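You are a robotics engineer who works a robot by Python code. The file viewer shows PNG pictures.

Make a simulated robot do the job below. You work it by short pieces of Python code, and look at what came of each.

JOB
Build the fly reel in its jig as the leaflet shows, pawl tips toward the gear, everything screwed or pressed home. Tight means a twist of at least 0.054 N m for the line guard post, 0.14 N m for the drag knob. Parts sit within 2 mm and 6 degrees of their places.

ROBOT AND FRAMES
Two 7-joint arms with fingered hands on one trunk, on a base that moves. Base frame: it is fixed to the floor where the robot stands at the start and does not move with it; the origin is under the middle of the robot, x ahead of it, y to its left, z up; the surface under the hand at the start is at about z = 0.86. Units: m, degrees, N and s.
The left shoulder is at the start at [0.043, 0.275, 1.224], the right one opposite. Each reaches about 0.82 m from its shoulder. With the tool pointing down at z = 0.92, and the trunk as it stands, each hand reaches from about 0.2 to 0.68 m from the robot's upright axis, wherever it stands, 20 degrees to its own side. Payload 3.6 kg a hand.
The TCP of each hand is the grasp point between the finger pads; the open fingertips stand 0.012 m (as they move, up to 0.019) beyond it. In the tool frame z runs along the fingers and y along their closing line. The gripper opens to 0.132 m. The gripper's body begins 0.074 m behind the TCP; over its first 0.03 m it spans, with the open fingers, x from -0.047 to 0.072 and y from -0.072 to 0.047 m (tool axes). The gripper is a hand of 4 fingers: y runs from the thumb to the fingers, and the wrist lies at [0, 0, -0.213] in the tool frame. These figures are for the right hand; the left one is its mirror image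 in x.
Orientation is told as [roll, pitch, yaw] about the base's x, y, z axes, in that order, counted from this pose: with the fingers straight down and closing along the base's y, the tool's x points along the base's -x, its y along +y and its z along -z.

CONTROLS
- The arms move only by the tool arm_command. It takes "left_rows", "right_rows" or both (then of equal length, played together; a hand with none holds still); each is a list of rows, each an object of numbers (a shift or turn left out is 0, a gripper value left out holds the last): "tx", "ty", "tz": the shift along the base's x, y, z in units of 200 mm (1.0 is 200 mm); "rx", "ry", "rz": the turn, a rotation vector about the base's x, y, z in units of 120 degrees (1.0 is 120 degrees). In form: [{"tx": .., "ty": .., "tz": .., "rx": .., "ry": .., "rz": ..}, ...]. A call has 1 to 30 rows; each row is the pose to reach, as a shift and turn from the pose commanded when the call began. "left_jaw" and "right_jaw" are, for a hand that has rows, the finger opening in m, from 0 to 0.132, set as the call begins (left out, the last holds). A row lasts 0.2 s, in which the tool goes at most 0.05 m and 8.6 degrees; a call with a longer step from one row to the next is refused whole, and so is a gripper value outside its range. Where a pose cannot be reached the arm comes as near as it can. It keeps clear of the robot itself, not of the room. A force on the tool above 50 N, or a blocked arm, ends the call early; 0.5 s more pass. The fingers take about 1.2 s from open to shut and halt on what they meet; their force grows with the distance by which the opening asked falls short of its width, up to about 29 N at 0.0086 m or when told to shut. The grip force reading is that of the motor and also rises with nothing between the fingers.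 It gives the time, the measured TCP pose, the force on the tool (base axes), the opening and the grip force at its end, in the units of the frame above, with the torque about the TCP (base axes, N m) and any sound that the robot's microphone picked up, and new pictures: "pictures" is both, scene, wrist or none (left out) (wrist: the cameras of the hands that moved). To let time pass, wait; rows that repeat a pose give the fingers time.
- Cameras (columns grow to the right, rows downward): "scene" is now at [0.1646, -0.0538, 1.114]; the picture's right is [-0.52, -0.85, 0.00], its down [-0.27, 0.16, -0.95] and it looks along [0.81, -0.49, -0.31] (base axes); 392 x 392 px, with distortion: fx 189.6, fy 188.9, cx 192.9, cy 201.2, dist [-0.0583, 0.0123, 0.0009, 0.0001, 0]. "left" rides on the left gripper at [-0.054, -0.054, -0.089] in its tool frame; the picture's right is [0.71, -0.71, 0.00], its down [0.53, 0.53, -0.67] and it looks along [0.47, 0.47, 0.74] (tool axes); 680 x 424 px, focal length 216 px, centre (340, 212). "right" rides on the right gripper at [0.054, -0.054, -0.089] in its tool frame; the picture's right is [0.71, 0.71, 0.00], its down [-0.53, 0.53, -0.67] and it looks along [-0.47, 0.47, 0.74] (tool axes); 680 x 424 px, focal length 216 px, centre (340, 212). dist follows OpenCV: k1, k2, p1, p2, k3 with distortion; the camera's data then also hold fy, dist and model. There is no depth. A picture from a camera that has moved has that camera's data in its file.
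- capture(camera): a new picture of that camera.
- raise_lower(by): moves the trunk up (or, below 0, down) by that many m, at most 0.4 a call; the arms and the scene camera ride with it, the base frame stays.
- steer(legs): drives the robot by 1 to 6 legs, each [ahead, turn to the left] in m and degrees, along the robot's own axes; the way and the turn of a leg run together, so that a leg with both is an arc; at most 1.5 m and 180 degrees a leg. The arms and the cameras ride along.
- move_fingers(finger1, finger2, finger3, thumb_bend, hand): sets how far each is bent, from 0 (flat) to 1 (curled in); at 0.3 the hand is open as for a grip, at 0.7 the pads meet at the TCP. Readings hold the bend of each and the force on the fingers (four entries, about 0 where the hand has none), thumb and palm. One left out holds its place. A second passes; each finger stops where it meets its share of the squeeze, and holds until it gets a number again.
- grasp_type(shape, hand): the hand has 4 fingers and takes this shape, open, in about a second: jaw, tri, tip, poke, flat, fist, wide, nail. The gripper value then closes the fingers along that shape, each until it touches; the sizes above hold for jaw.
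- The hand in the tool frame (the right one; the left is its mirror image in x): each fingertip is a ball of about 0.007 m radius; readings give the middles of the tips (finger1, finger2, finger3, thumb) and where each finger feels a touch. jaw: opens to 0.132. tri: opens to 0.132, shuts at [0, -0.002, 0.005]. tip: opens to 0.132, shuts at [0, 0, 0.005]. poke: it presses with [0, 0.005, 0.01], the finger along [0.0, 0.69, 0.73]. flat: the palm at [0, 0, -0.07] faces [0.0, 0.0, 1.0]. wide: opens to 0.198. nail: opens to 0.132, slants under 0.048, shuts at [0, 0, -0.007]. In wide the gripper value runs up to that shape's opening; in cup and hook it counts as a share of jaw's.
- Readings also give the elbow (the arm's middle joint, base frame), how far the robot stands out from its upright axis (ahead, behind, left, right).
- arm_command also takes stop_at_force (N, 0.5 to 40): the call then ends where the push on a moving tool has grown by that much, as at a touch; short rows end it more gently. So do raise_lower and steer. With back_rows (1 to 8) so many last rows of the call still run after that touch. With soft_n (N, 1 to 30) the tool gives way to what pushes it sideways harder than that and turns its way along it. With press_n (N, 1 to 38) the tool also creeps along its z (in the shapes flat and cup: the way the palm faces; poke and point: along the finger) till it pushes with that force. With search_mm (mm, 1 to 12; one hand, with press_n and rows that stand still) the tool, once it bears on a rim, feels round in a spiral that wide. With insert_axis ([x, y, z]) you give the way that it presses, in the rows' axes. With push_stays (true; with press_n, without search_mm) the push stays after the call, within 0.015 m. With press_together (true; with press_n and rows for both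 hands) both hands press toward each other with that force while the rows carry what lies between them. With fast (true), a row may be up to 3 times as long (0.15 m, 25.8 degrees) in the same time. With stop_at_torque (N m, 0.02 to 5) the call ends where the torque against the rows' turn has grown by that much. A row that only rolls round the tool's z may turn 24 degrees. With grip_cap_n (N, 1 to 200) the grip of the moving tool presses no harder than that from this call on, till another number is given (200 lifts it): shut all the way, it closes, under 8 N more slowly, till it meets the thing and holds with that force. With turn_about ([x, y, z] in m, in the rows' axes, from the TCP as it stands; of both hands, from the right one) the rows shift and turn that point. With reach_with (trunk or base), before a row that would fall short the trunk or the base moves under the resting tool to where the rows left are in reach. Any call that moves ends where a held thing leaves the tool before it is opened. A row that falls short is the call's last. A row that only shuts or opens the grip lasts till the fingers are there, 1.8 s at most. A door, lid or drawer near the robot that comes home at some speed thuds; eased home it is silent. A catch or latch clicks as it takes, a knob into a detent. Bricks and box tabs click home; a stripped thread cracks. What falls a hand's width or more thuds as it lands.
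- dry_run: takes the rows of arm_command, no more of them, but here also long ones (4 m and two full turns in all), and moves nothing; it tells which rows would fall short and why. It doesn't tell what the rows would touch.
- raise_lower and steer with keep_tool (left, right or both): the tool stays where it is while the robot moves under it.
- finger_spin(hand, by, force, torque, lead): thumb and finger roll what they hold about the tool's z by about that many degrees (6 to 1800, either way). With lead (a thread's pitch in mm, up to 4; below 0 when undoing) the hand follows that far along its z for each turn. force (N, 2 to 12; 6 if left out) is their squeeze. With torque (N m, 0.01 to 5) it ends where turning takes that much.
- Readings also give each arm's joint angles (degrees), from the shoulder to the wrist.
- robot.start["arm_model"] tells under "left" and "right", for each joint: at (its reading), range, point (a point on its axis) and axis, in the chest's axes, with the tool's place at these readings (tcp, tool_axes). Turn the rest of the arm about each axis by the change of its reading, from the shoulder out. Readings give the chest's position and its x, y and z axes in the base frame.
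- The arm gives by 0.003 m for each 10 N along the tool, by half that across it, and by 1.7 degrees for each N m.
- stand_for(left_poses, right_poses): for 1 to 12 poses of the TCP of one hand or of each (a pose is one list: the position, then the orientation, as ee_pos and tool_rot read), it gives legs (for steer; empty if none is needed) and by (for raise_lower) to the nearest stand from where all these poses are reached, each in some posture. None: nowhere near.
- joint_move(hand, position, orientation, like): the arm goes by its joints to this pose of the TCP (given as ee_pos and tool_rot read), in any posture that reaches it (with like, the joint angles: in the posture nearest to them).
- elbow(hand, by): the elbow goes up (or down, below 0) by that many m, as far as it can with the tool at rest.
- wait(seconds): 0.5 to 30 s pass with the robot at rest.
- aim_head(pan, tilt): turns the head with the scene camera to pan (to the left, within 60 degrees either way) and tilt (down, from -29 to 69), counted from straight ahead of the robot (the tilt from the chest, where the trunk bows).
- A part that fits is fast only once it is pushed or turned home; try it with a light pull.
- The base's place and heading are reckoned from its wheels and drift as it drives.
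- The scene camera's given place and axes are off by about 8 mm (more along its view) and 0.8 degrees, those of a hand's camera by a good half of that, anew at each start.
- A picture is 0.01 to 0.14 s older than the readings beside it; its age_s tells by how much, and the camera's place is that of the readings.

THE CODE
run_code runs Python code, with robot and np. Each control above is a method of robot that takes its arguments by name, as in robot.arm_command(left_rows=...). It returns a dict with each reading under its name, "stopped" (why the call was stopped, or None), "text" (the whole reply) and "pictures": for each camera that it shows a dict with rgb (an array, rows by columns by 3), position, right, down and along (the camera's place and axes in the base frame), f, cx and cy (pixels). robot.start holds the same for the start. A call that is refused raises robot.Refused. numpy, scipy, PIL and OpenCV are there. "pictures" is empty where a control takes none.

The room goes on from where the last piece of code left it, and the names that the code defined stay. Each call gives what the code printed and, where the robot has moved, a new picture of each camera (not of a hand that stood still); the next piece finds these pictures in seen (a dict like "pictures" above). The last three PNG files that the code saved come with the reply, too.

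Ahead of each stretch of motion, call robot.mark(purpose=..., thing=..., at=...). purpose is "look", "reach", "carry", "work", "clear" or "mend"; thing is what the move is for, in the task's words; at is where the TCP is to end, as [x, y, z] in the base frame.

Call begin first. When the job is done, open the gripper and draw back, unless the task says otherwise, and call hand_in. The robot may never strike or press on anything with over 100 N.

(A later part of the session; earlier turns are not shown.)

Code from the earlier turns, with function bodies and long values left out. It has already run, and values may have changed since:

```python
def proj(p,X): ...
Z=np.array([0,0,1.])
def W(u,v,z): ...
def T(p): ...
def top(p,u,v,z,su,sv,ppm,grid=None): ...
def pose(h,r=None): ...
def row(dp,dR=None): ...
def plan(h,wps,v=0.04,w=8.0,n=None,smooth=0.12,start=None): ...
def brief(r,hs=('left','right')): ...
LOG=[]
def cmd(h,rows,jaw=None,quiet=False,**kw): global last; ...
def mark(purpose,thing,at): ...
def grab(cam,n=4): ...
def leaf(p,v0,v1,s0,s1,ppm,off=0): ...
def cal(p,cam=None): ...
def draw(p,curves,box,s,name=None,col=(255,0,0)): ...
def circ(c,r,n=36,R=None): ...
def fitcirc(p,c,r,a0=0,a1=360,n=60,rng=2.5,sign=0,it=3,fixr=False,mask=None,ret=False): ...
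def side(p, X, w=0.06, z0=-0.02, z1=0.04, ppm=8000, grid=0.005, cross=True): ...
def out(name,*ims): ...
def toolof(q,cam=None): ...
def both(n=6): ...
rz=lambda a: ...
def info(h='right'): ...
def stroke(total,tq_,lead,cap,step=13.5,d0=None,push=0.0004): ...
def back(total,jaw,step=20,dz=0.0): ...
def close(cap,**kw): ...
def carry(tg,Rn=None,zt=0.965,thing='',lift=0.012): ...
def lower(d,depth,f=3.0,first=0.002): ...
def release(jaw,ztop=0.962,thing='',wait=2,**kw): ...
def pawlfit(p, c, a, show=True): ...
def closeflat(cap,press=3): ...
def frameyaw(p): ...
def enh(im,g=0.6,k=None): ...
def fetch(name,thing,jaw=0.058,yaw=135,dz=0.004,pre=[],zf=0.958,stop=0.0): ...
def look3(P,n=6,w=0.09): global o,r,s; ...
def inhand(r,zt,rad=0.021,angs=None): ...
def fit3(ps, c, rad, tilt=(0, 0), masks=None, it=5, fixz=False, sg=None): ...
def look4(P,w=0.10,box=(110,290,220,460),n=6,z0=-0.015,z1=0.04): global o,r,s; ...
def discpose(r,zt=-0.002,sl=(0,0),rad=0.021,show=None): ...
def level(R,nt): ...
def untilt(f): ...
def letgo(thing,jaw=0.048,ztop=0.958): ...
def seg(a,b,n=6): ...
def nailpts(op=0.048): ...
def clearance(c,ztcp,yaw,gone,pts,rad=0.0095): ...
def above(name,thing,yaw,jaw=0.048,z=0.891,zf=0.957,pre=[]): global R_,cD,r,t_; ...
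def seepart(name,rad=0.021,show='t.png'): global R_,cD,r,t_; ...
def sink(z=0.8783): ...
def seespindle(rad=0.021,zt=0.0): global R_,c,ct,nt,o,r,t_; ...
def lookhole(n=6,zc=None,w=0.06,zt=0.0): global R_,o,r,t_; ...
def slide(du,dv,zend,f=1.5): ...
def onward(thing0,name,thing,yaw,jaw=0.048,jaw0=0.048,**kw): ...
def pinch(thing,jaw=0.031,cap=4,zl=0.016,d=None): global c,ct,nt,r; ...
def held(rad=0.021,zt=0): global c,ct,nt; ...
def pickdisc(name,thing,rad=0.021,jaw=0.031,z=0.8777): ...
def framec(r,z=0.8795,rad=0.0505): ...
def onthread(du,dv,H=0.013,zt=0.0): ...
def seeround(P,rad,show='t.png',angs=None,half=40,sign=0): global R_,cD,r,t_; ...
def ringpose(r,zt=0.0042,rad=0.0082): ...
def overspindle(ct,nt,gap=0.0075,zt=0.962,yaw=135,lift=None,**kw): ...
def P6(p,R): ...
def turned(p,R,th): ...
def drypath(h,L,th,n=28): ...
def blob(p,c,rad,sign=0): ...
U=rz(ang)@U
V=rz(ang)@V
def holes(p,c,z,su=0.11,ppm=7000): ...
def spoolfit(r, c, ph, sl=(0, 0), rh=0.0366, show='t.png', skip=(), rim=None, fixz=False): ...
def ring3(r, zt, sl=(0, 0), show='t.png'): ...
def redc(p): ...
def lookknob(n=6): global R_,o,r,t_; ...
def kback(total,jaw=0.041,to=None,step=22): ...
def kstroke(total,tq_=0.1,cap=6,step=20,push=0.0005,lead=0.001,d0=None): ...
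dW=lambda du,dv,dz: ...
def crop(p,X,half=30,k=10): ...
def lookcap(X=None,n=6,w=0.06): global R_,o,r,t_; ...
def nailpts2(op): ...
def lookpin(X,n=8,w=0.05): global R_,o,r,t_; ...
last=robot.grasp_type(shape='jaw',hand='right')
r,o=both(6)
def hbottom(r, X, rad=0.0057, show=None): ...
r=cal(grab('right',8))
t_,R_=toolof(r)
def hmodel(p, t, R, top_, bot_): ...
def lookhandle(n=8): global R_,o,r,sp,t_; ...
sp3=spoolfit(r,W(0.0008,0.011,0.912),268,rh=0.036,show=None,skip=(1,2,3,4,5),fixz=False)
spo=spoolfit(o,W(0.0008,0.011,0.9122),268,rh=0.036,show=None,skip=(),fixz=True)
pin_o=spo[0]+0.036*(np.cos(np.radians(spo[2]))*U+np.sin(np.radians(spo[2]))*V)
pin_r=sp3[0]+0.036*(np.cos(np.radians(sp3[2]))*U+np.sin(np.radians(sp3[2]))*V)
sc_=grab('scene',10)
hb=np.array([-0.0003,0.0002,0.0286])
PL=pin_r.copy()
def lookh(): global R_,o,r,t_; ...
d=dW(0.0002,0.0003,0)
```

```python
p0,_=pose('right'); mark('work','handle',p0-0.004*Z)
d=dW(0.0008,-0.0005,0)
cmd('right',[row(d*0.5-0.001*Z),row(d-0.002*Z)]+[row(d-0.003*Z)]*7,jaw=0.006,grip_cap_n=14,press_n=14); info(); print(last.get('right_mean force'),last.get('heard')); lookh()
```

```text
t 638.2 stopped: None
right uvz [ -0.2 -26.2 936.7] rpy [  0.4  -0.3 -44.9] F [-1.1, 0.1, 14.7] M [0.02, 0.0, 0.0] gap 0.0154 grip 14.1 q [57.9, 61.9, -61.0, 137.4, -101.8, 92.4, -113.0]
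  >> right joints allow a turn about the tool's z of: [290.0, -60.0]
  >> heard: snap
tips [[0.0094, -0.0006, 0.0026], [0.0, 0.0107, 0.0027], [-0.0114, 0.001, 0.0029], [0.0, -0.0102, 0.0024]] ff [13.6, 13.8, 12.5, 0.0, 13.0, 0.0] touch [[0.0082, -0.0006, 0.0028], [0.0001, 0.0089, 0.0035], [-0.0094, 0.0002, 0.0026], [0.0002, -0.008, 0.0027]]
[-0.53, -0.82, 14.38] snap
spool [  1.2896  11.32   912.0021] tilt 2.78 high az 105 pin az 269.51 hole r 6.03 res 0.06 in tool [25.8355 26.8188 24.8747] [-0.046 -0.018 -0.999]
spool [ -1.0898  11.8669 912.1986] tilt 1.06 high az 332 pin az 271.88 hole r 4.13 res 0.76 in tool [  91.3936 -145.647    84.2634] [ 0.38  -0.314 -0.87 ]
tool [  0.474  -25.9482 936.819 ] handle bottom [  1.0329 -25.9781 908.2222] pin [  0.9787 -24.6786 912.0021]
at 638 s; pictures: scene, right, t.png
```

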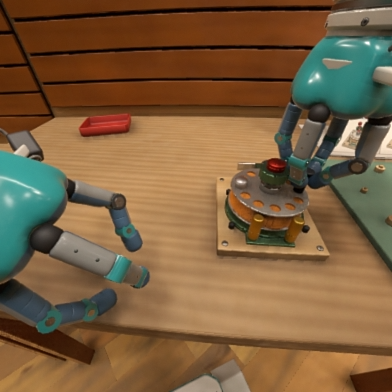

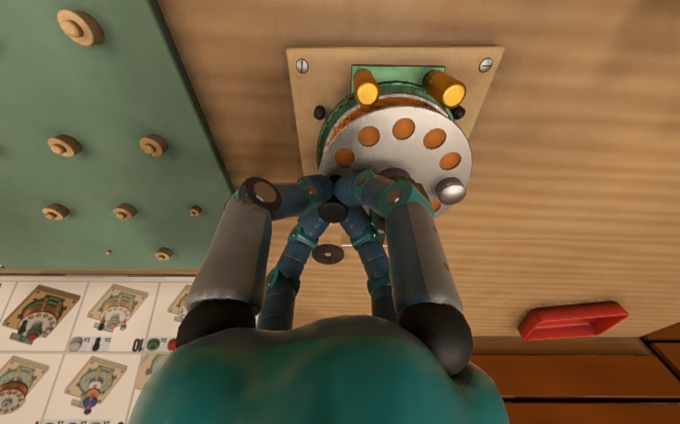

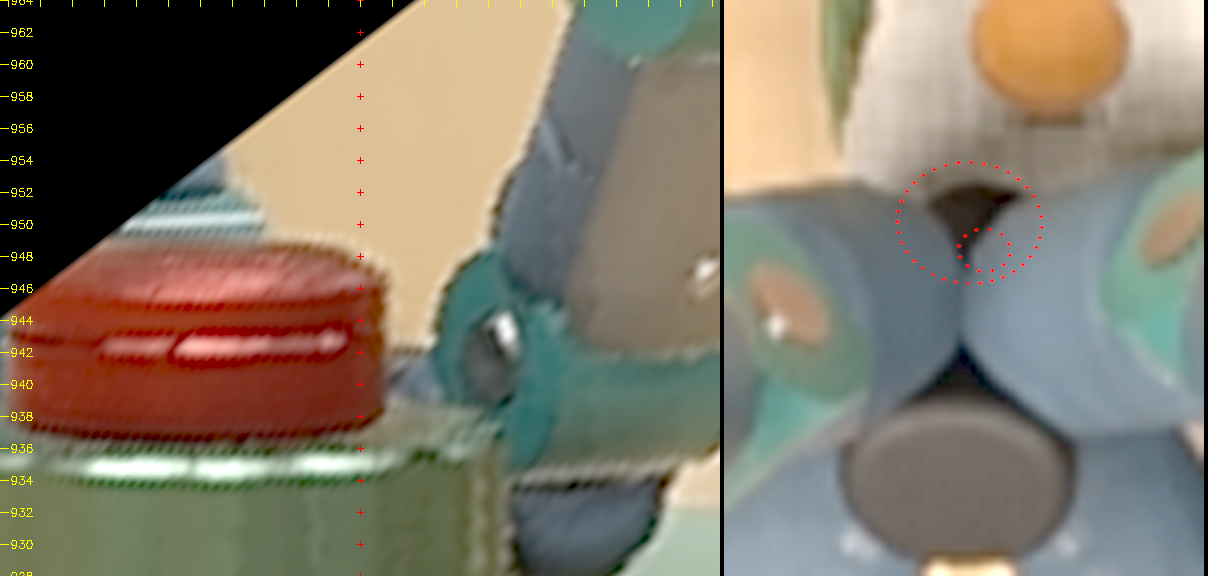

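```python
p0,Ra=pose('right'); mark('clear','handle',[p0[0],p0[1],0.985])
cmd('right',[row(0.003*Z),row(0.006*Z)],grip_cap_n=5); info()
d=dW(0,-0.0005,0)
cmd('right',[row(0.0003*Z),row(0.0008*Z),row(d+0.003*Z),row(d+0.008*Z),row(d+0.016*Z),row(d+0.03*Z),row(d+0.045*Z)],jaw=0.023); info()
r,o=both(10); t_,R_=toolof(r)
s_=spoolfit(r,W(0.0008,0.011,0.912),269,rh=0.036,show='t2.png',skip=(1,2,3,4,5),fixz=True); so=spoolfit(o,W(0.0008,0.011,0.9122),269,rh=0.036,show=None,fixz=True)
out('t.png',enh(side(o,W(0.0003,0.01,0.92),w=0.16,z0=-0.055,z1=0.035,ppm=8000,grid=0.005,cross=False),0.8))
out('t3.png',enh(top(r,0.0,0.01,0.877,0.17,0.15,6000,0.01),0.7))
```

```text
t 639.1 stopped: None
right uvz [  0.1 -25.8 938.2] rpy [  0.2  -0.2 -45.1] F [0.1, 1.7, 1.9] M [0.01, 0.02, 0.0] gap 0.0137 grip 5.3 q [58.1, 61.9, -60.8, 137.5, -101.3, 92.6, -112.9]
  >> right joints allow a turn about the tool's z of: [290.0, -60.0]
tips [[0.0097, 0.0005, 0.0044], [-0.0004, 0.0109, 0.0036], [-0.0122, 0.0, 0.0034], [-0.0004, -0.011, 0.0038]] ff [5.3, 5.1, 4.2, 0.1, 4.4, 0.0] touch [[0.0073, 0.0004, 0.004], [0.0002, 0.0092, 0.0039], [-0.009, 0.0001, 0.0036], [-0.0001, -0.0084, 0.0047]]
t 641.5 stopped: None
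right uvz [  0.9 -25.  982. ] rpy [  0.1  -0.2 -45.1] F [-0.4, -0.3, -0.2] M [0.04, -0.01, 0.0] gap 0.0223 grip 0.0 q [63.0, 63.6, -56.2, 138.3, -92.6, 95.4, -112.0]
  >> right joints allow a turn about the tool's z of: [280.0, -60.0]
tips [[0.0175, 0.0005, 0.0051], [-0.0001, 0.0172, 0.0052], [-0.0176, -0.0004, 0.005], [-0.0002, -0.0181, 0.0055]] ff [0.0, 0.0, 0.0, 0.1, 0.0, 0.0] touch None
spool [  0.9554  12.5827 911.9972] tilt 0.49 high az 319 pin az 269.73 hole r 5.98 res 0.09 in tool [27.1669 26.1507 69.7795] [ 0.006  0.001 -1.   ]
spool [  0.2376  11.6562 911.3304] tilt 0.14 high az 65 pin az 269.98 hole r 5.95 res 0.09 in tool [  90.8106 -147.4372   84.3018] [ 0.383 -0.331 -0.862]
at 642 s; pictures: scene, right, t2.png, t.png, t3.png
```

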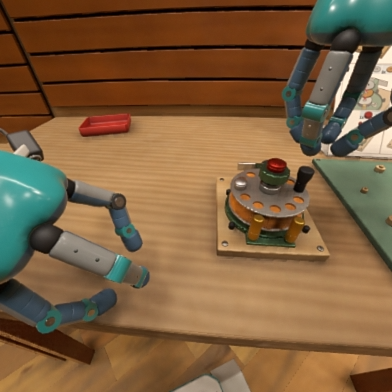

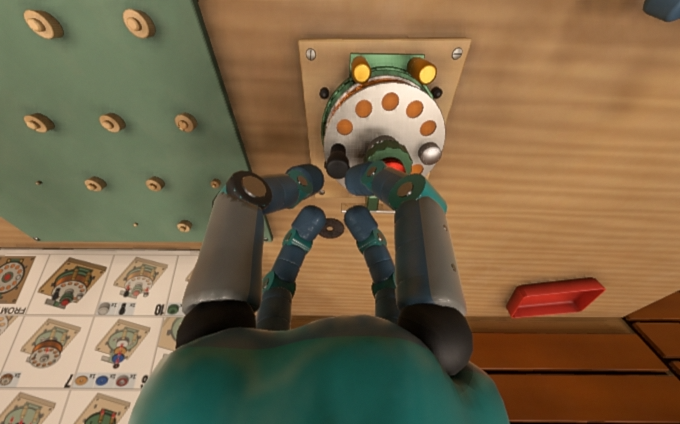

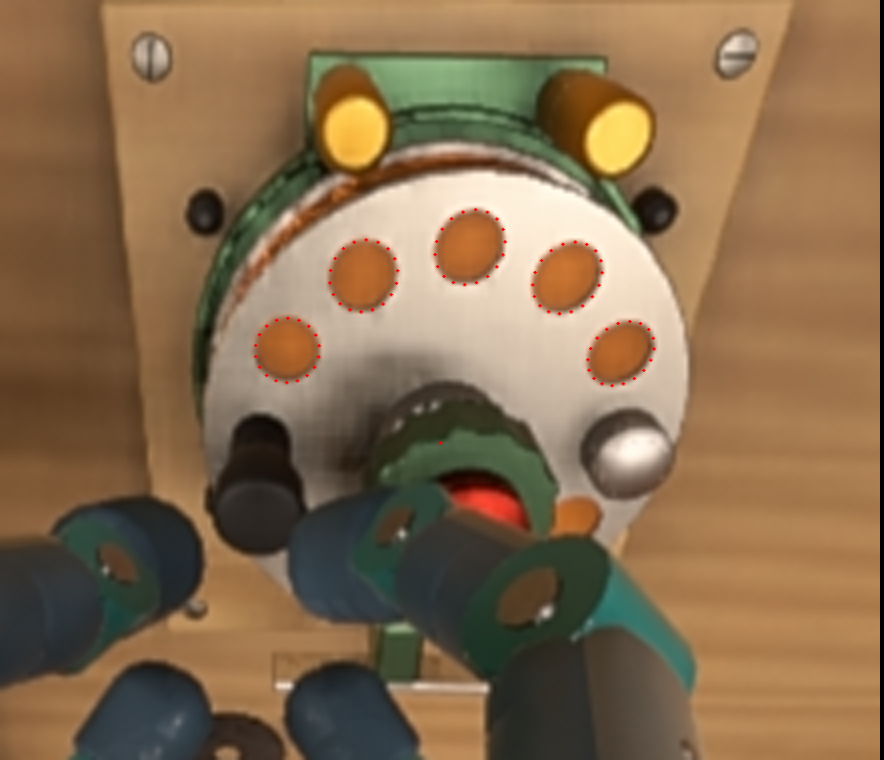

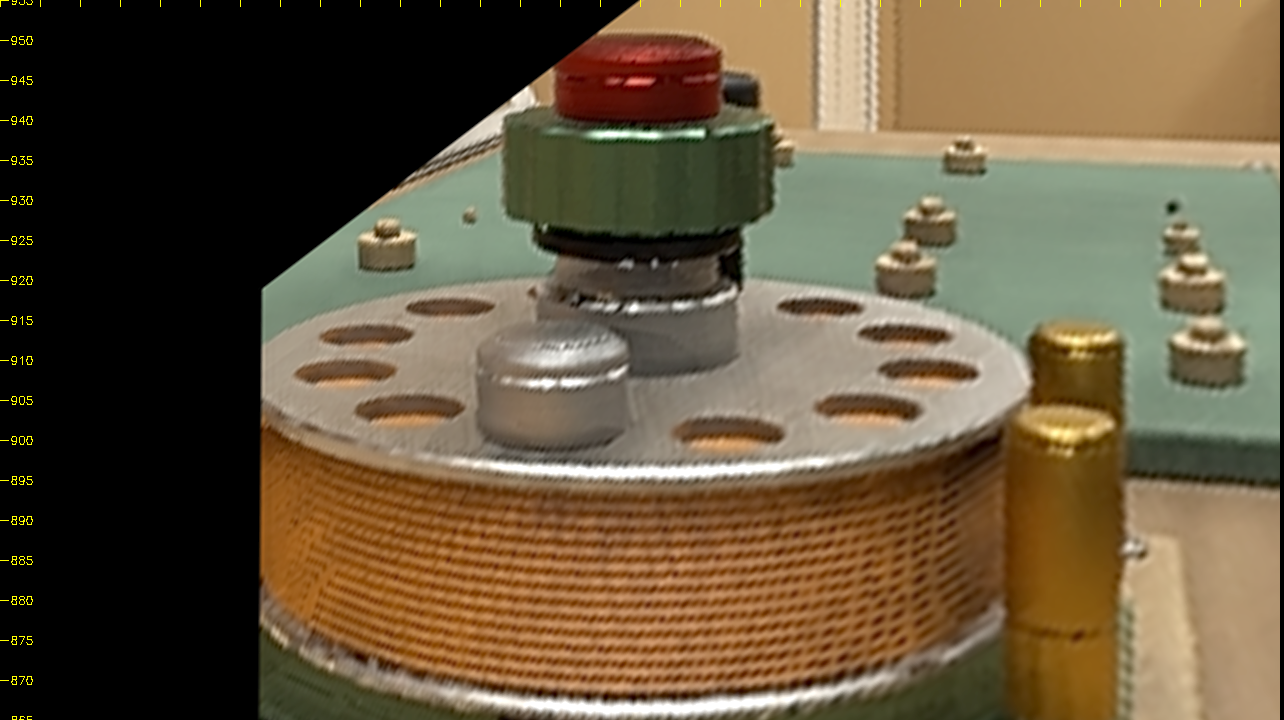

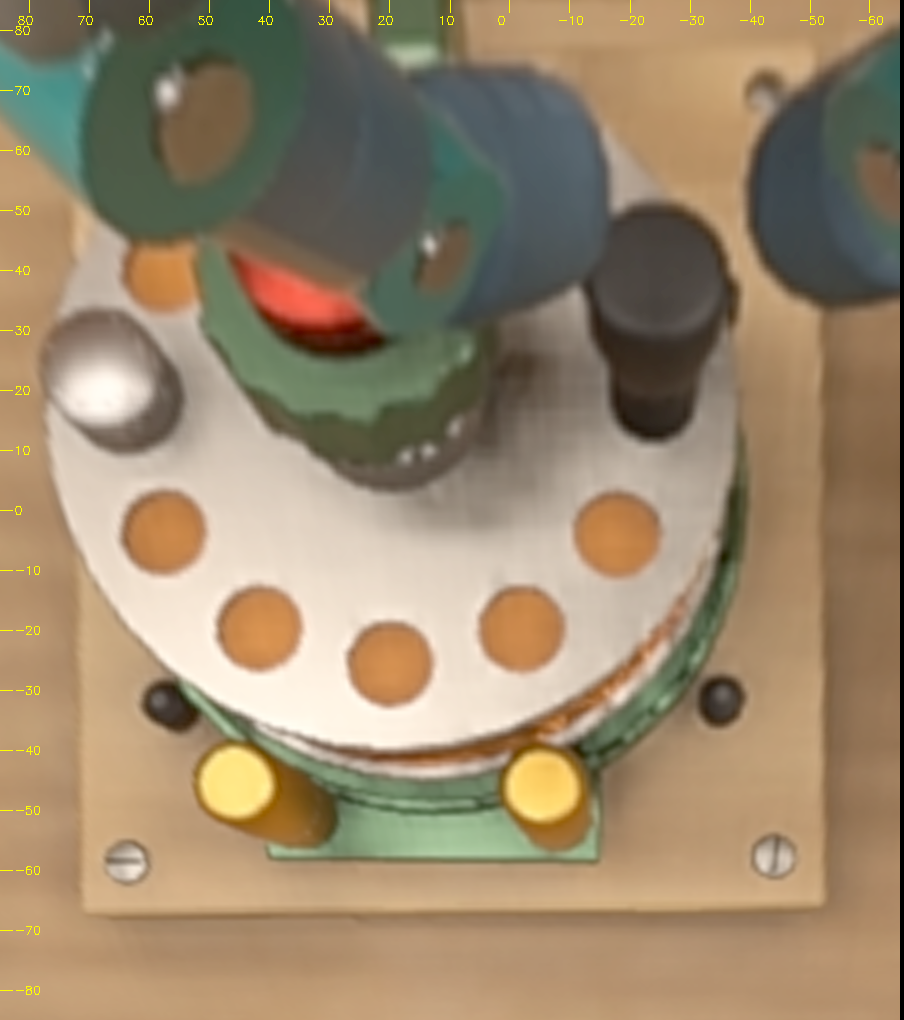

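```python
r=cal(grab('right',12)); t_,R_=toolof(r); print('cam',T(r['position'])*1000)
res={}
for nm,(u,v,z,rad) in dict(scrL=(-0.058,0.0637,0.876,0.0037),scrR=(-0.0575,-0.044,0.876,0.0037),postL=(-0.051,0.032,0.912,0.0052),postR=(-0.051,-0.009,0.912,0.0052),pinL=(-0.0335,0.0555,0.883,0.003),pinR=(-0.0335,-0.035,0.883,0.003)).items():
    c_,r_,e_=fitcirc(r,W(u,v,z),rad,a0=np.arange(0,360,8.),rng=2.5,it=5); res[nm]=c_; print(nm,T(c_)*1000,round(r_*1000,2),round(e_,2))
c_,r_,e_=fitcirc(r,W(0.001,0.012,0.8795),0.0505,a0=np.r_[222:272:2,130:140:2].astype(float),rng=2,it=4); print('rim',T(c_)*1000,r_,e_)
out('t.png',enh(top(r,-0.04,0.01,0.876,0.065,0.135,11000,0.005),0.6))
out('t2.png',enh(top(r,-0.04,0.01,0.8795,0.065,0.135,11000,0.005),0.6))
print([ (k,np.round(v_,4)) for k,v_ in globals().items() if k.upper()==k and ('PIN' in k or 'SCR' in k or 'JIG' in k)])
```

```text
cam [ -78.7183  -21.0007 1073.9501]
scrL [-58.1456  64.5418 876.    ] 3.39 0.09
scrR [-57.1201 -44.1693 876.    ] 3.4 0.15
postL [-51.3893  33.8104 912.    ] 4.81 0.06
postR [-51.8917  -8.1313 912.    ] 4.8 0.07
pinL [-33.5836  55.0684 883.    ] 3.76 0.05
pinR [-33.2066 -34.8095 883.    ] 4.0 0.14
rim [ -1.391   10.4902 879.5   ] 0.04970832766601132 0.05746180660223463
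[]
at 642 s; pictures: t.png, t2.png
```

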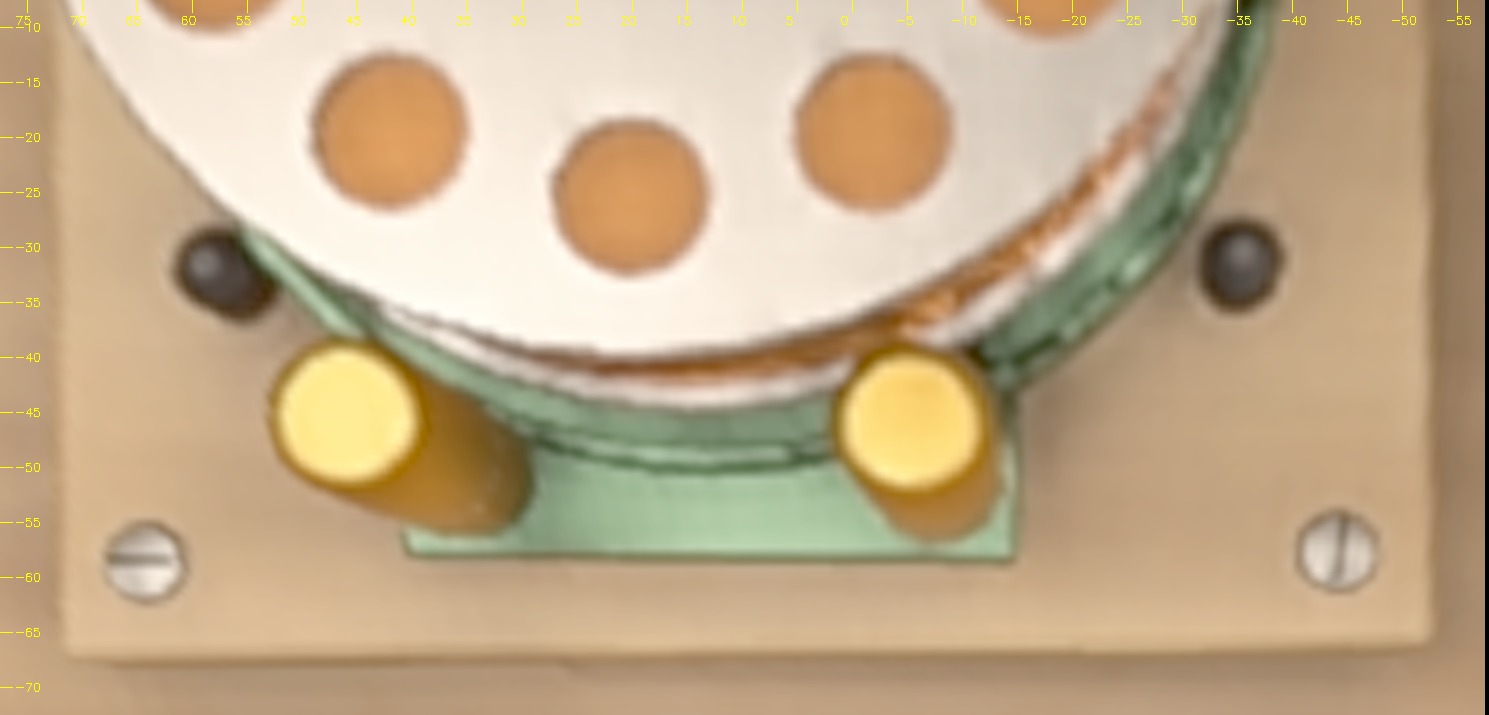

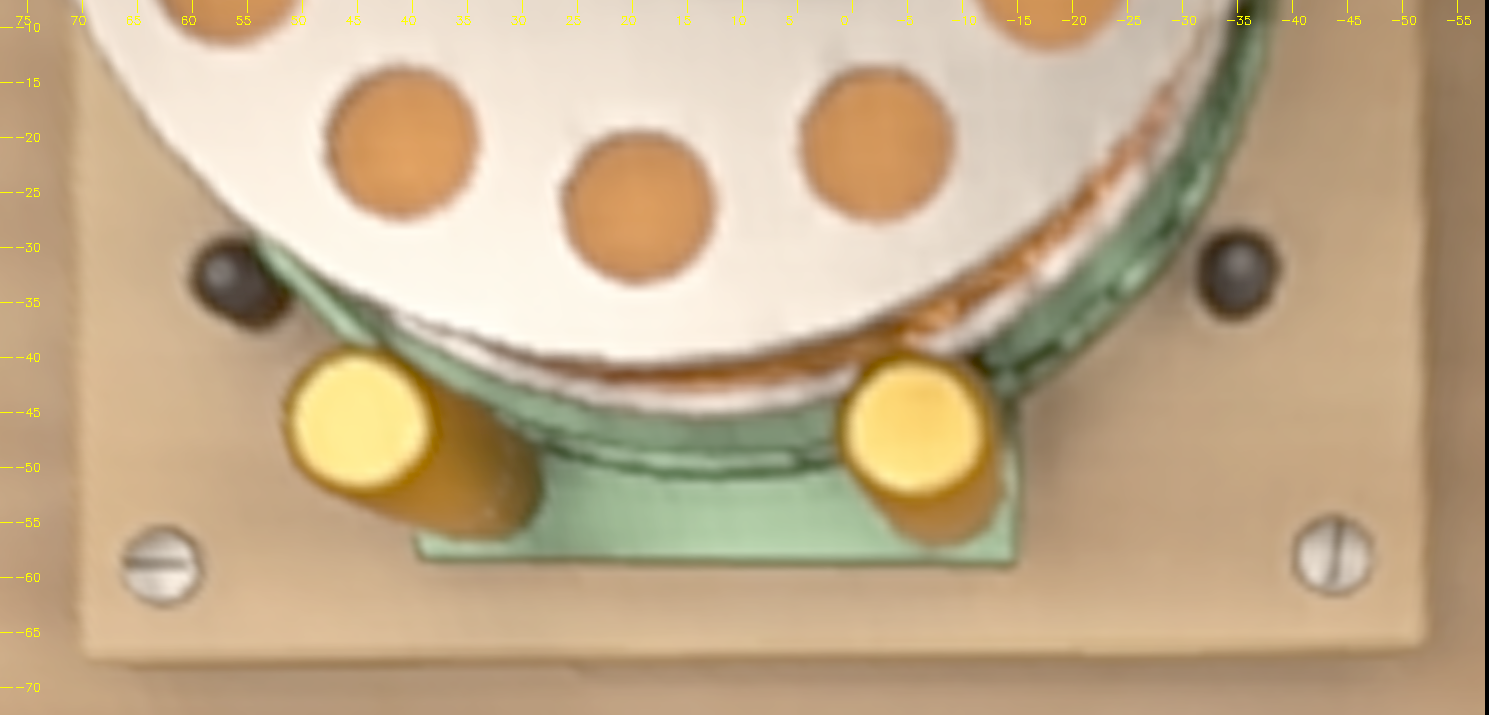

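```python
def jigcheck(r):
    res={}
    for nm,(u,v,z,rad) in dict(scrL=(-0.058,0.064,0.876,0.0034),scrR=(-0.0575,-0.044,0.876,0.0034),postL=(-0.0515,0.032,0.912,0.0048),postR=(-0.0515,-0.0095,0.912,0.0048)).items():
        c_,r_,e_=fitcirc(r,W(u,v,z),rad,a0=np.arange(0,360,8.),rng=3.5,it=6,sign=0); res[nm]=T(c_)[:2]*1000; print(nm,res[nm].round(2),round(r_*1000,2),round(e_,2),end=' | ')
    ey=res['scrL']-res['scrR']; ey/=np.linalg.norm(ey); ex=np.array([ey[1],-ey[0]]); m=(res['scrL']+res['scrR'])/2
    pm=(res['postL']+res['postR'])/2; pd=res['postL']-res['postR']; yaw=-np.degrees(np.arctan2(pd@ex,pd@ey))
    print('\nposts off the line',round((pm-m)@ey,2),'ahead of screws',round((pm-m)@ex,2),'frame yaw',round(yaw,2),'centre off',round((pm-m)@ey+52*np.sin(np.radians(yaw)),2))
    return m,ex,ey
jigcheck(r)
K=W(0.0008,0.0124,0.943); mark('reach','drag knob',K)
p0,Ra=pose('right'); a=K.copy(); a[2]=0.976; b=K.copy(); b[2]=0.955
rows=plan('right',[(a,None,0.014),(b,None,0.012),(K,None,0.007)]); rows+=[rows[-1]]
cmd('right',rows,jaw=0.044); info(); lookknob(); jigcheck(r)
```

```text
scrL [-58.15  64.54] 3.39 0.1 | scrR [-57.11 -44.18] 3.39 0.16 | postL [-51.39  33.81] 4.81 0.06 | postR [-51.89  -8.13] 4.8 0.07 | 
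posts off the line 2.6 ahead of screws 6.01 frame yaw -1.23 centre off 1.48
t 643.3 stopped: None
right uvz [ -0.1  11.8 944.2] rpy [  0.1  -0.2 -45.1] F [-0.2, 0.5, 0.2] M [0.02, -0.01, -0.01] gap 0.0445 grip 0.1 q [62.2, 54.6, -62.0, 132.2, -100.5, 94.8, -110.5]
  >> right joints allow a turn about the tool's z of: [280.0, -60.0]
tips [[0.0284, -0.0001, 0.0047], [0.0004, 0.0278, 0.0044], [-0.0292, -0.0001, 0.0047], [0.0002, -0.0286, 0.0049]] ff [0.0, 0.2, 0.0, 0.0, 0.0, 0.0] touch None
tool [  0.1502  12.0019 944.2235]
scrL [-58.41  64.45] 3.45 0.07 | scrR [-57.4  -44.68] 3.4 0.1 | postL [-51.58  33.32] 4.8 0.09 | postR [-52.    -8.99] 4.83 0.07 | 
posts off the line 2.22 ahead of screws 6.13 frame yaw -1.1 centre off 1.22
at 643 s; pictures: scene, right, t.png
```

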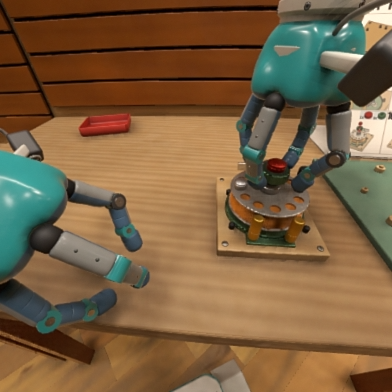

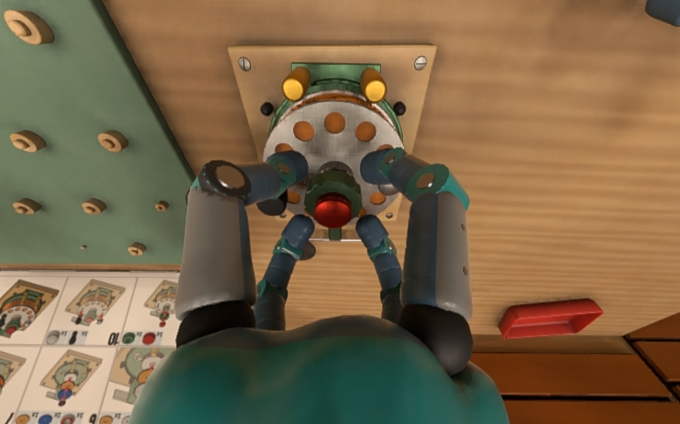

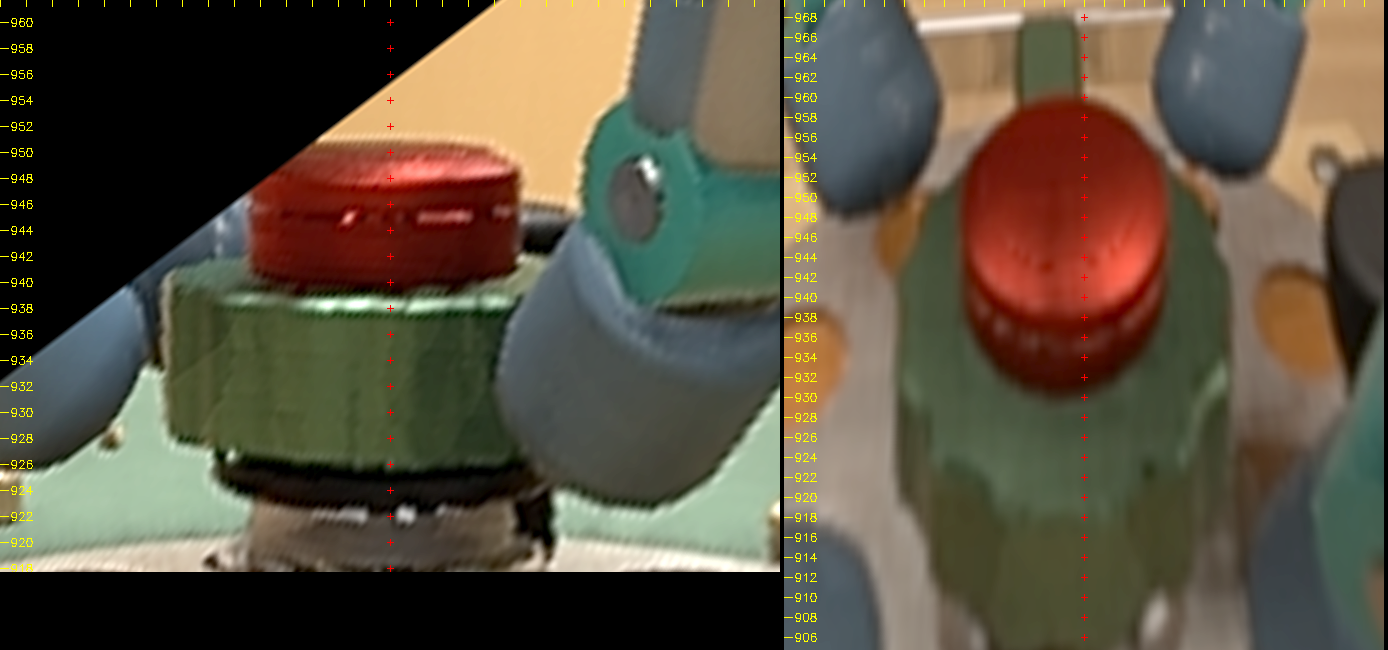

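```python
mark('work','frame',W(0.0005,0.0105,0.943))
cmd('right',[row(-0.0008*Z)]*2,jaw=0.024,grip_cap_n=9); info()
r=cal(grab('right',8)); jigcheck(r)
```

```text
t 644.8 stopped: None
right uvz [ -0.3  10.6 943.4] rpy [  0.   -0.2 -44.9] F [0.2, -0.8, 0.7] M [0.01, -0.01, 0.03] gap 0.0326 grip 6.2 q [62.1, 54.7, -62.1, 132.4, -100.6, 94.7, -110.5]
  >> right joints allow a turn about the tool's z of: [280.0, -60.0]
tips [[0.0198, 0.0004, 0.0037], [-0.0001, 0.0225, 0.0041], [-0.0217, 0.0005, 0.0052], [0.0005, -0.0208, 0.0037]] ff [4.7, 4.6, 4.8, 0.0, 4.5, 0.0] touch [[0.0148, 0.0005, 0.0041], [-0.0012, 0.0172, 0.0043], [-0.0176, -0.0009, 0.0046], [0.0006, -0.0164, 0.0035]]
scrL [-58.12  63.93] 3.43 0.08 | scrR [-57.52 -43.73] 1.94 0.16 | postL [-51.14  32.84] 4.8 0.06 | postR [-51.57  -9.48] 4.82 0.05 | 
posts off the line 1.55 ahead of screws 6.47 frame yaw -0.9 centre off 0.73
at 645 s; pictures: scene, right
```

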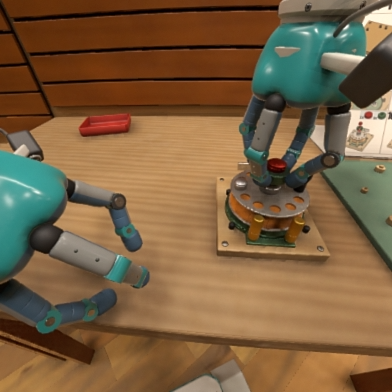

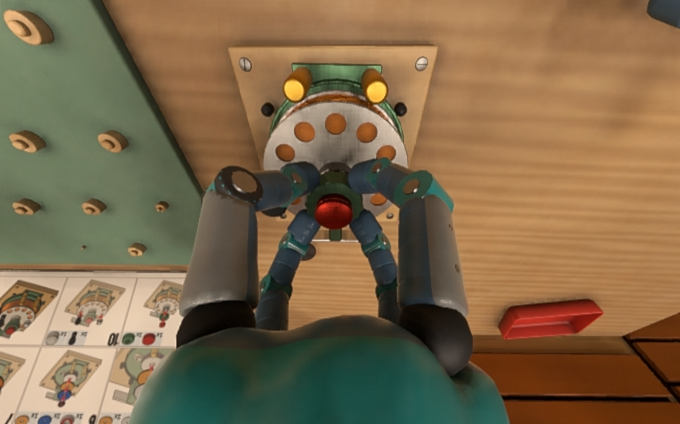

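```python
def jigcheck(r):
    res={}
    for nm,(u,v,z,rad) in dict(scrL=(-0.058,0.064,0.876,0.0034),scrR=(-0.0575,-0.0447,0.876,0.0034),postL=(-0.0515,0.032,0.912,0.0048),postR=(-0.0515,-0.0100,0.912,0.0048)).items():
        best=None
        for dv in (-0.001,0,0.001):
            c_,r_,e_=fitcirc(r,W(u,v+dv,z),rad,a0=np.arange(0,360,8.),rng=1.8,it=6,sign=0)
            s=abs(r_-rad)*1000+e_
            if best is None or s<best[0]: best=(s,c_,r_,e_)
        _,c_,r_,e_=best; res[nm]=T(c_)[:2]*1000; print(nm,res[nm].round(2),round(r_*1000,2),round(e_,2),end=' | ')
    ey=res['scrL']-res['scrR']; ey/=np.linalg.norm(ey); ex=np.array([ey[1],-ey[0]]); m=(res['scrL']+res['scrR'])/2
    pm=(res['postL']+res['postR'])/2; pd=res['postL']-res['postR']; yaw=-np.degrees(np.arctan2(pd@ex,pd@ey))
    print('\nposts off the line',round((pm-m)@ey,2),'ahead of screws',round((pm-m)@ex,2),'frame yaw',round(yaw,2),'centre off',round((pm-m)@ey+52*np.sin(np.radians(yaw)),2))
jigcheck(r)
d=dW(0,-0.0015,0)
cmd('right',[row(d*0.4,rz(0.5)),row(d*0.8,rz(1.0)),row(d,rz(1.3)),row(d,rz(1.3))]); info()
r=cal(grab('right',8)); jigcheck(r)
```

```text
scrL [-58.12  63.93] 3.43 0.08 | scrR [-56.92 -45.13] 3.37 0.1 | postL [-51.14  32.84] 4.8 0.06 | postR [-51.57  -9.48] 4.82 0.05 | 
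posts off the line 2.21 ahead of screws 6.19 frame yaw -1.21 centre off 1.12
t 646.1 stopped: None
right uvz [ -0.3  10.4 943.9] rpy [  0.1  -0.2 -43.5] F [0.5, 1.0, -0.4] M [0.05, 0.0, 0.02] gap 0.0328 grip 6.4 q [62.0, 55.0, -62.1, 132.6, -100.6, 94.5, -111.9]
  >> right joints allow a turn about the tool's z of: [290.0, -60.0]
tips [[0.0198, 0.0004, 0.0037], [-0.0001, 0.0225, 0.0041], [-0.0217, 0.0005, 0.0052], [0.0005, -0.0208, 0.0037]] ff [4.3, 4.6, 4.4, 0.0, 3.9, 0.1] touch [[0.0167, 0.0012, 0.0037], [-0.0014, 0.0173, 0.0038], [-0.0161, -0.0007, 0.005], [0.0009, -0.0164, 0.0036]]
scrL [-58.21  64.02] 3.42 0.09 | scrR [-56.95 -45.  ] 3.37 0.07 | postL [-51.61  31.6 ] 4.81 0.08 | postR [-51.68 -10.67] 4.85 0.07 | 
posts off the line 0.88 ahead of screws 5.95 frame yaw -0.75 centre off 0.2
at 646 s; pictures: scene
```

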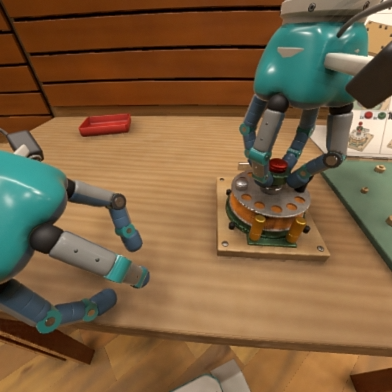

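```python
p0,Ra=pose('right'); mark('clear','drag knob',[p0[0],p0[1],1.0])
cmd('right',[row(z*1e-3*Z) for z in (0,0.2,1,5,14,28,44,55)],jaw=0.046); info()
r,o=both(12); t_,R_=toolof(r); jigcheck(r)
s_=spoolfit(r,W(0.0005,0.0105,0.912),270,rh=0.036,show=None,skip=(),fixz=True); so=spoolfit(o,W(0.0005,0.0105,0.9118),270,rh=0.036,show=None,fixz=True)
out('t.png',enh(side(o,W(0.0003,0.01,0.92),w=0.16,z0=-0.055,z1=0.035,ppm=8000,grid=0.005,cross=False),0.8))
out('t2.png',enh(top(r,0.005,0.01,0.880,0.17,0.15,6000,0.01),0.7))
```

```text
t 649.1 stopped: None
right uvz [  0.3   9.1 998.5] rpy [  0.1  -0.2 -43.5] F [-0.2, -0.5, -0.1] M [0.01, 0.0, 0.01] gap 0.0462 grip 0.1 q [67.9, 56.7, -56.6, 133.3, -90.7, 98.1, -110.6]
  >> right joints allow a turn about the tool's z of: [280.0, -60.0]
tips [[0.0286, 0.0001, 0.0055], [-0.0006, 0.0299, 0.0044], [-0.0293, 0.0002, 0.0048], [-0.0006, -0.0303, 0.0052]] ff [0.1, 0.0, 0.0, 0.0, 0.1, 0.0] touch None
scrL [-57.08  64.01] 3.4 0.19 | scrR [-56.62 -45.04] 2.85 0.11 | postL [-50.72  31.26] 4.75 0.06 | postR [-50.84 -10.8 ] 4.79 0.09 | 
posts off the line 0.72 ahead of screws 6.07 frame yaw -0.4 centre off 0.35
spool [  1.8503  10.5333 911.9992] tilt 0.16 high az 295 pin az 270.3 hole r 6.01 res 0.08 in tool [ 1.0671  0.7788 86.0933] [-0.     0.002 -1.   ]
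spool [ -0.2385  11.0126 911.5892] tilt 0.13 high az 76 pin az 270.37 hole r 5.92 res 0.11 in tool [  91.5201 -147.3009   84.309 ] [ 0.384 -0.331 -0.862]
at 649 s; pictures: scene, right, t.png, t2.png
```

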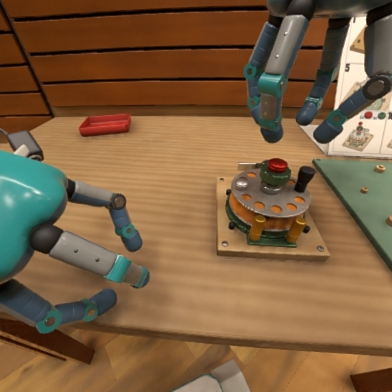

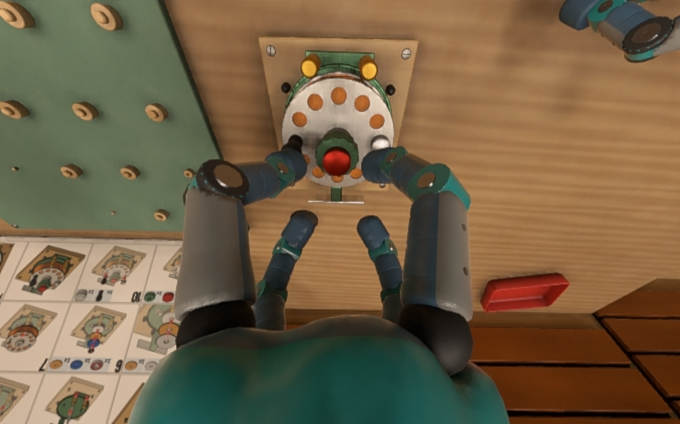

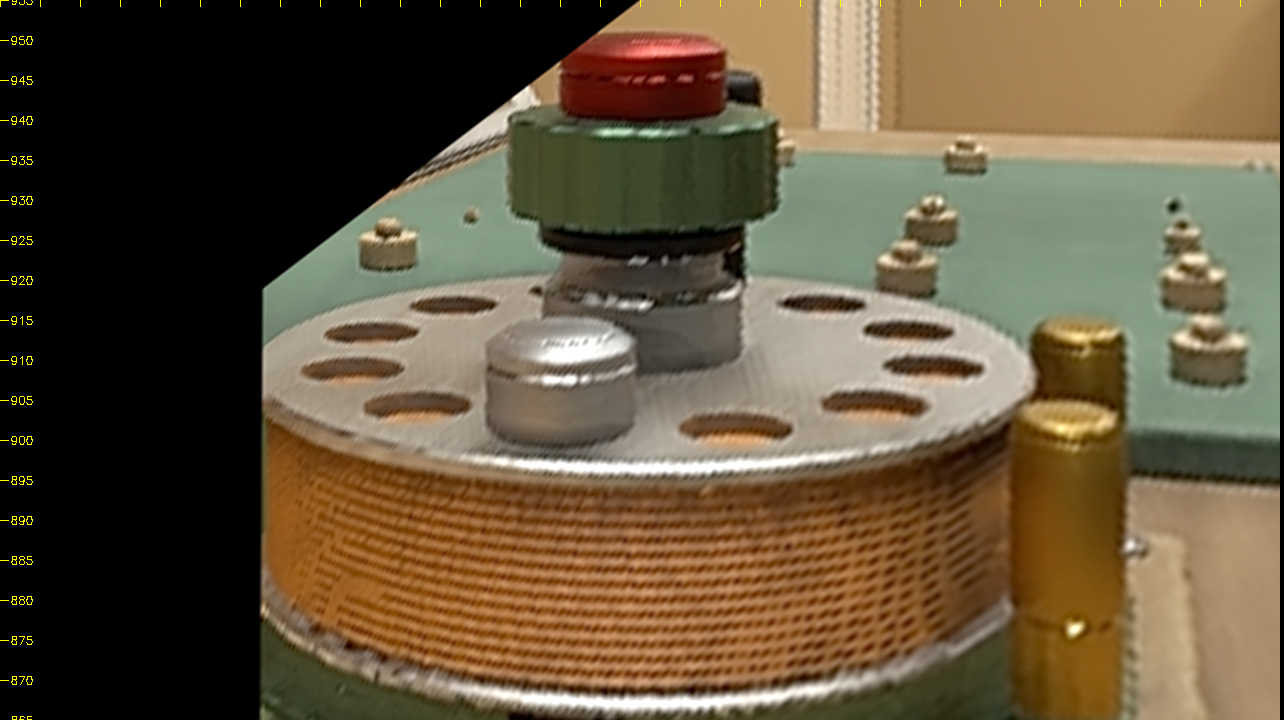

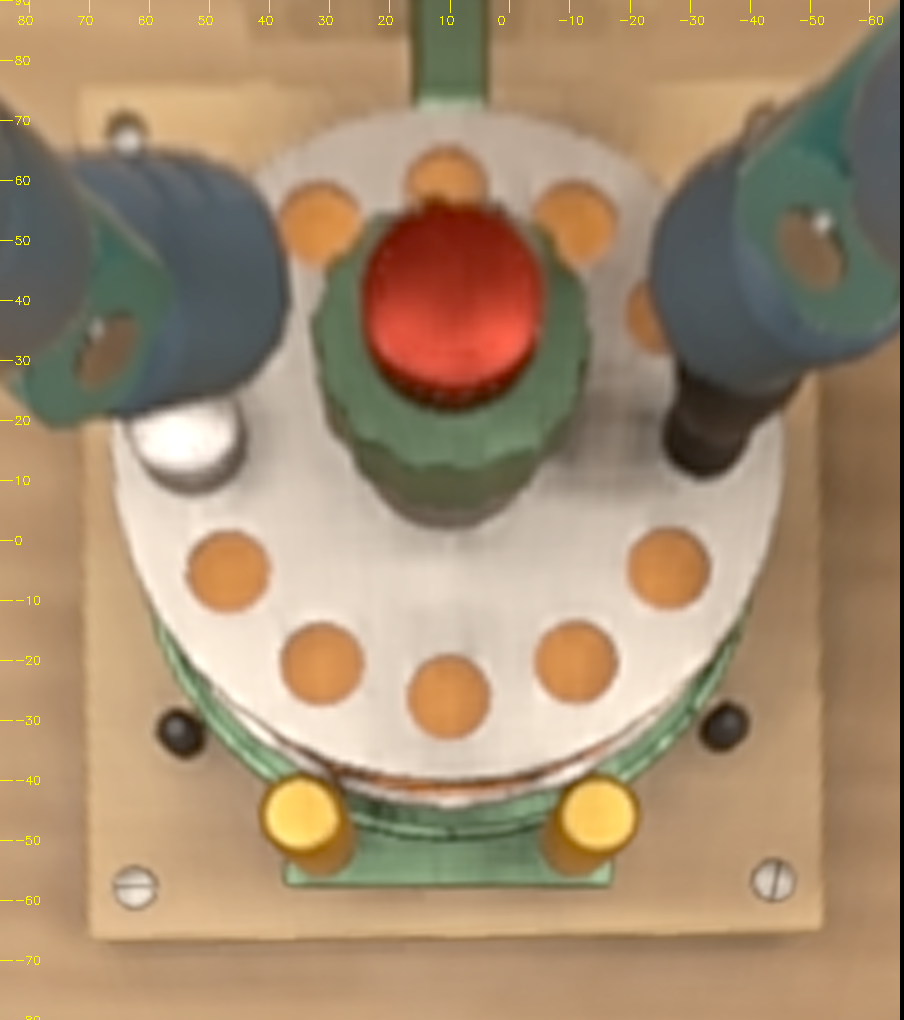

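```python
pr,Rr_=pose('right'); pl,Rl_=pose('left')
tr=pr+dW(-0.04,-0.10,0.06); tl=pl+dW(-0.03,0.05,0.10)
mark('clear','fly reel',tr)
rr=plan('right',[(pr+dW(-0.004,-0.01,0.025),None),(tr,None)],n=6); rl=plan('left',[(pl+dW(-0.003,0.008,0.04),None),(tl,None)],n=6)
dr=robot.dry_run(left_rows=rl,right_rows=rr); print(dr['text'][:400])
last=robot.arm_command(left_rows=rl,right_rows=rr,left_jaw=0.10,right_jaw=0.10); LOG.append(last); brief(last)
r=cal(grab('right',10)); sc_=grab('scene',10)
out('t.png',enh(side(r,W(0.0003,0.01,0.91),w=0.19,z0=-0.085,z1=0.075,ppm=5000,grid=0.01,cross=False),0.8))
out('t2.png',enh(top(r,0.03,-0.2,0.87,0.36,0.62,2200,0.05),0.8))
out('t3.png',enh(leaf(r,-0.1,-0.6,0,0.27,2800),0.8))
```

```text
right hand would fall short: row 5, 6 (row 5: joint 4, 6 at its end (1 is at the shoulder); short by 0.023 m and 0.0 degrees; another posture of the arm reaches the last pose; with reach_with the robot looks for a place from which the rows are in reach)
left fingertips at the last pose, as now bent (base frame): [[0.429, -0.116, 0.987], [0.396, -0.12, 0.988], [0.399, -0.149, 1.006], [0.433, -0.145
t 650.6 stopped: None
left uvz [-135.6  205.9  985.5] rpy [-21.   22.5  65.6] F [-1.0, 0.2, -0.6] M [0.0, 0.02, 0.04] gap 0.0968 grip 0.1 q [130.9, 37.3, -133.6, 133.3, -138.5, -1.1, 108.9]
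right uvz [ -23.7  -51.9 1043.4] rpy [  0.2  -0.1 -43.8] F [-0.3, -0.3, 0.1] M [-0.01, -0.02, -0.04] gap 0.0986 grip 0.1 q [54.4, 56.3, -29.8, 144.1, -80.7, 115.2, -105.8]
  >> right hand out of reach, approached as far as the arm can: row 5 (row 5: joint 4, 6 at its end (1 is at the shoulder); short by 0.022 m and 0.0 degrees)
  >> left joints allow a turn about the tool's z of: [300.0, -100.0]
  >> right joints allow a turn about the tool's z of: [280.0, -60.0]
at 651 s; pictures: scene, right, left, t.png, t2.png, t3.png
```

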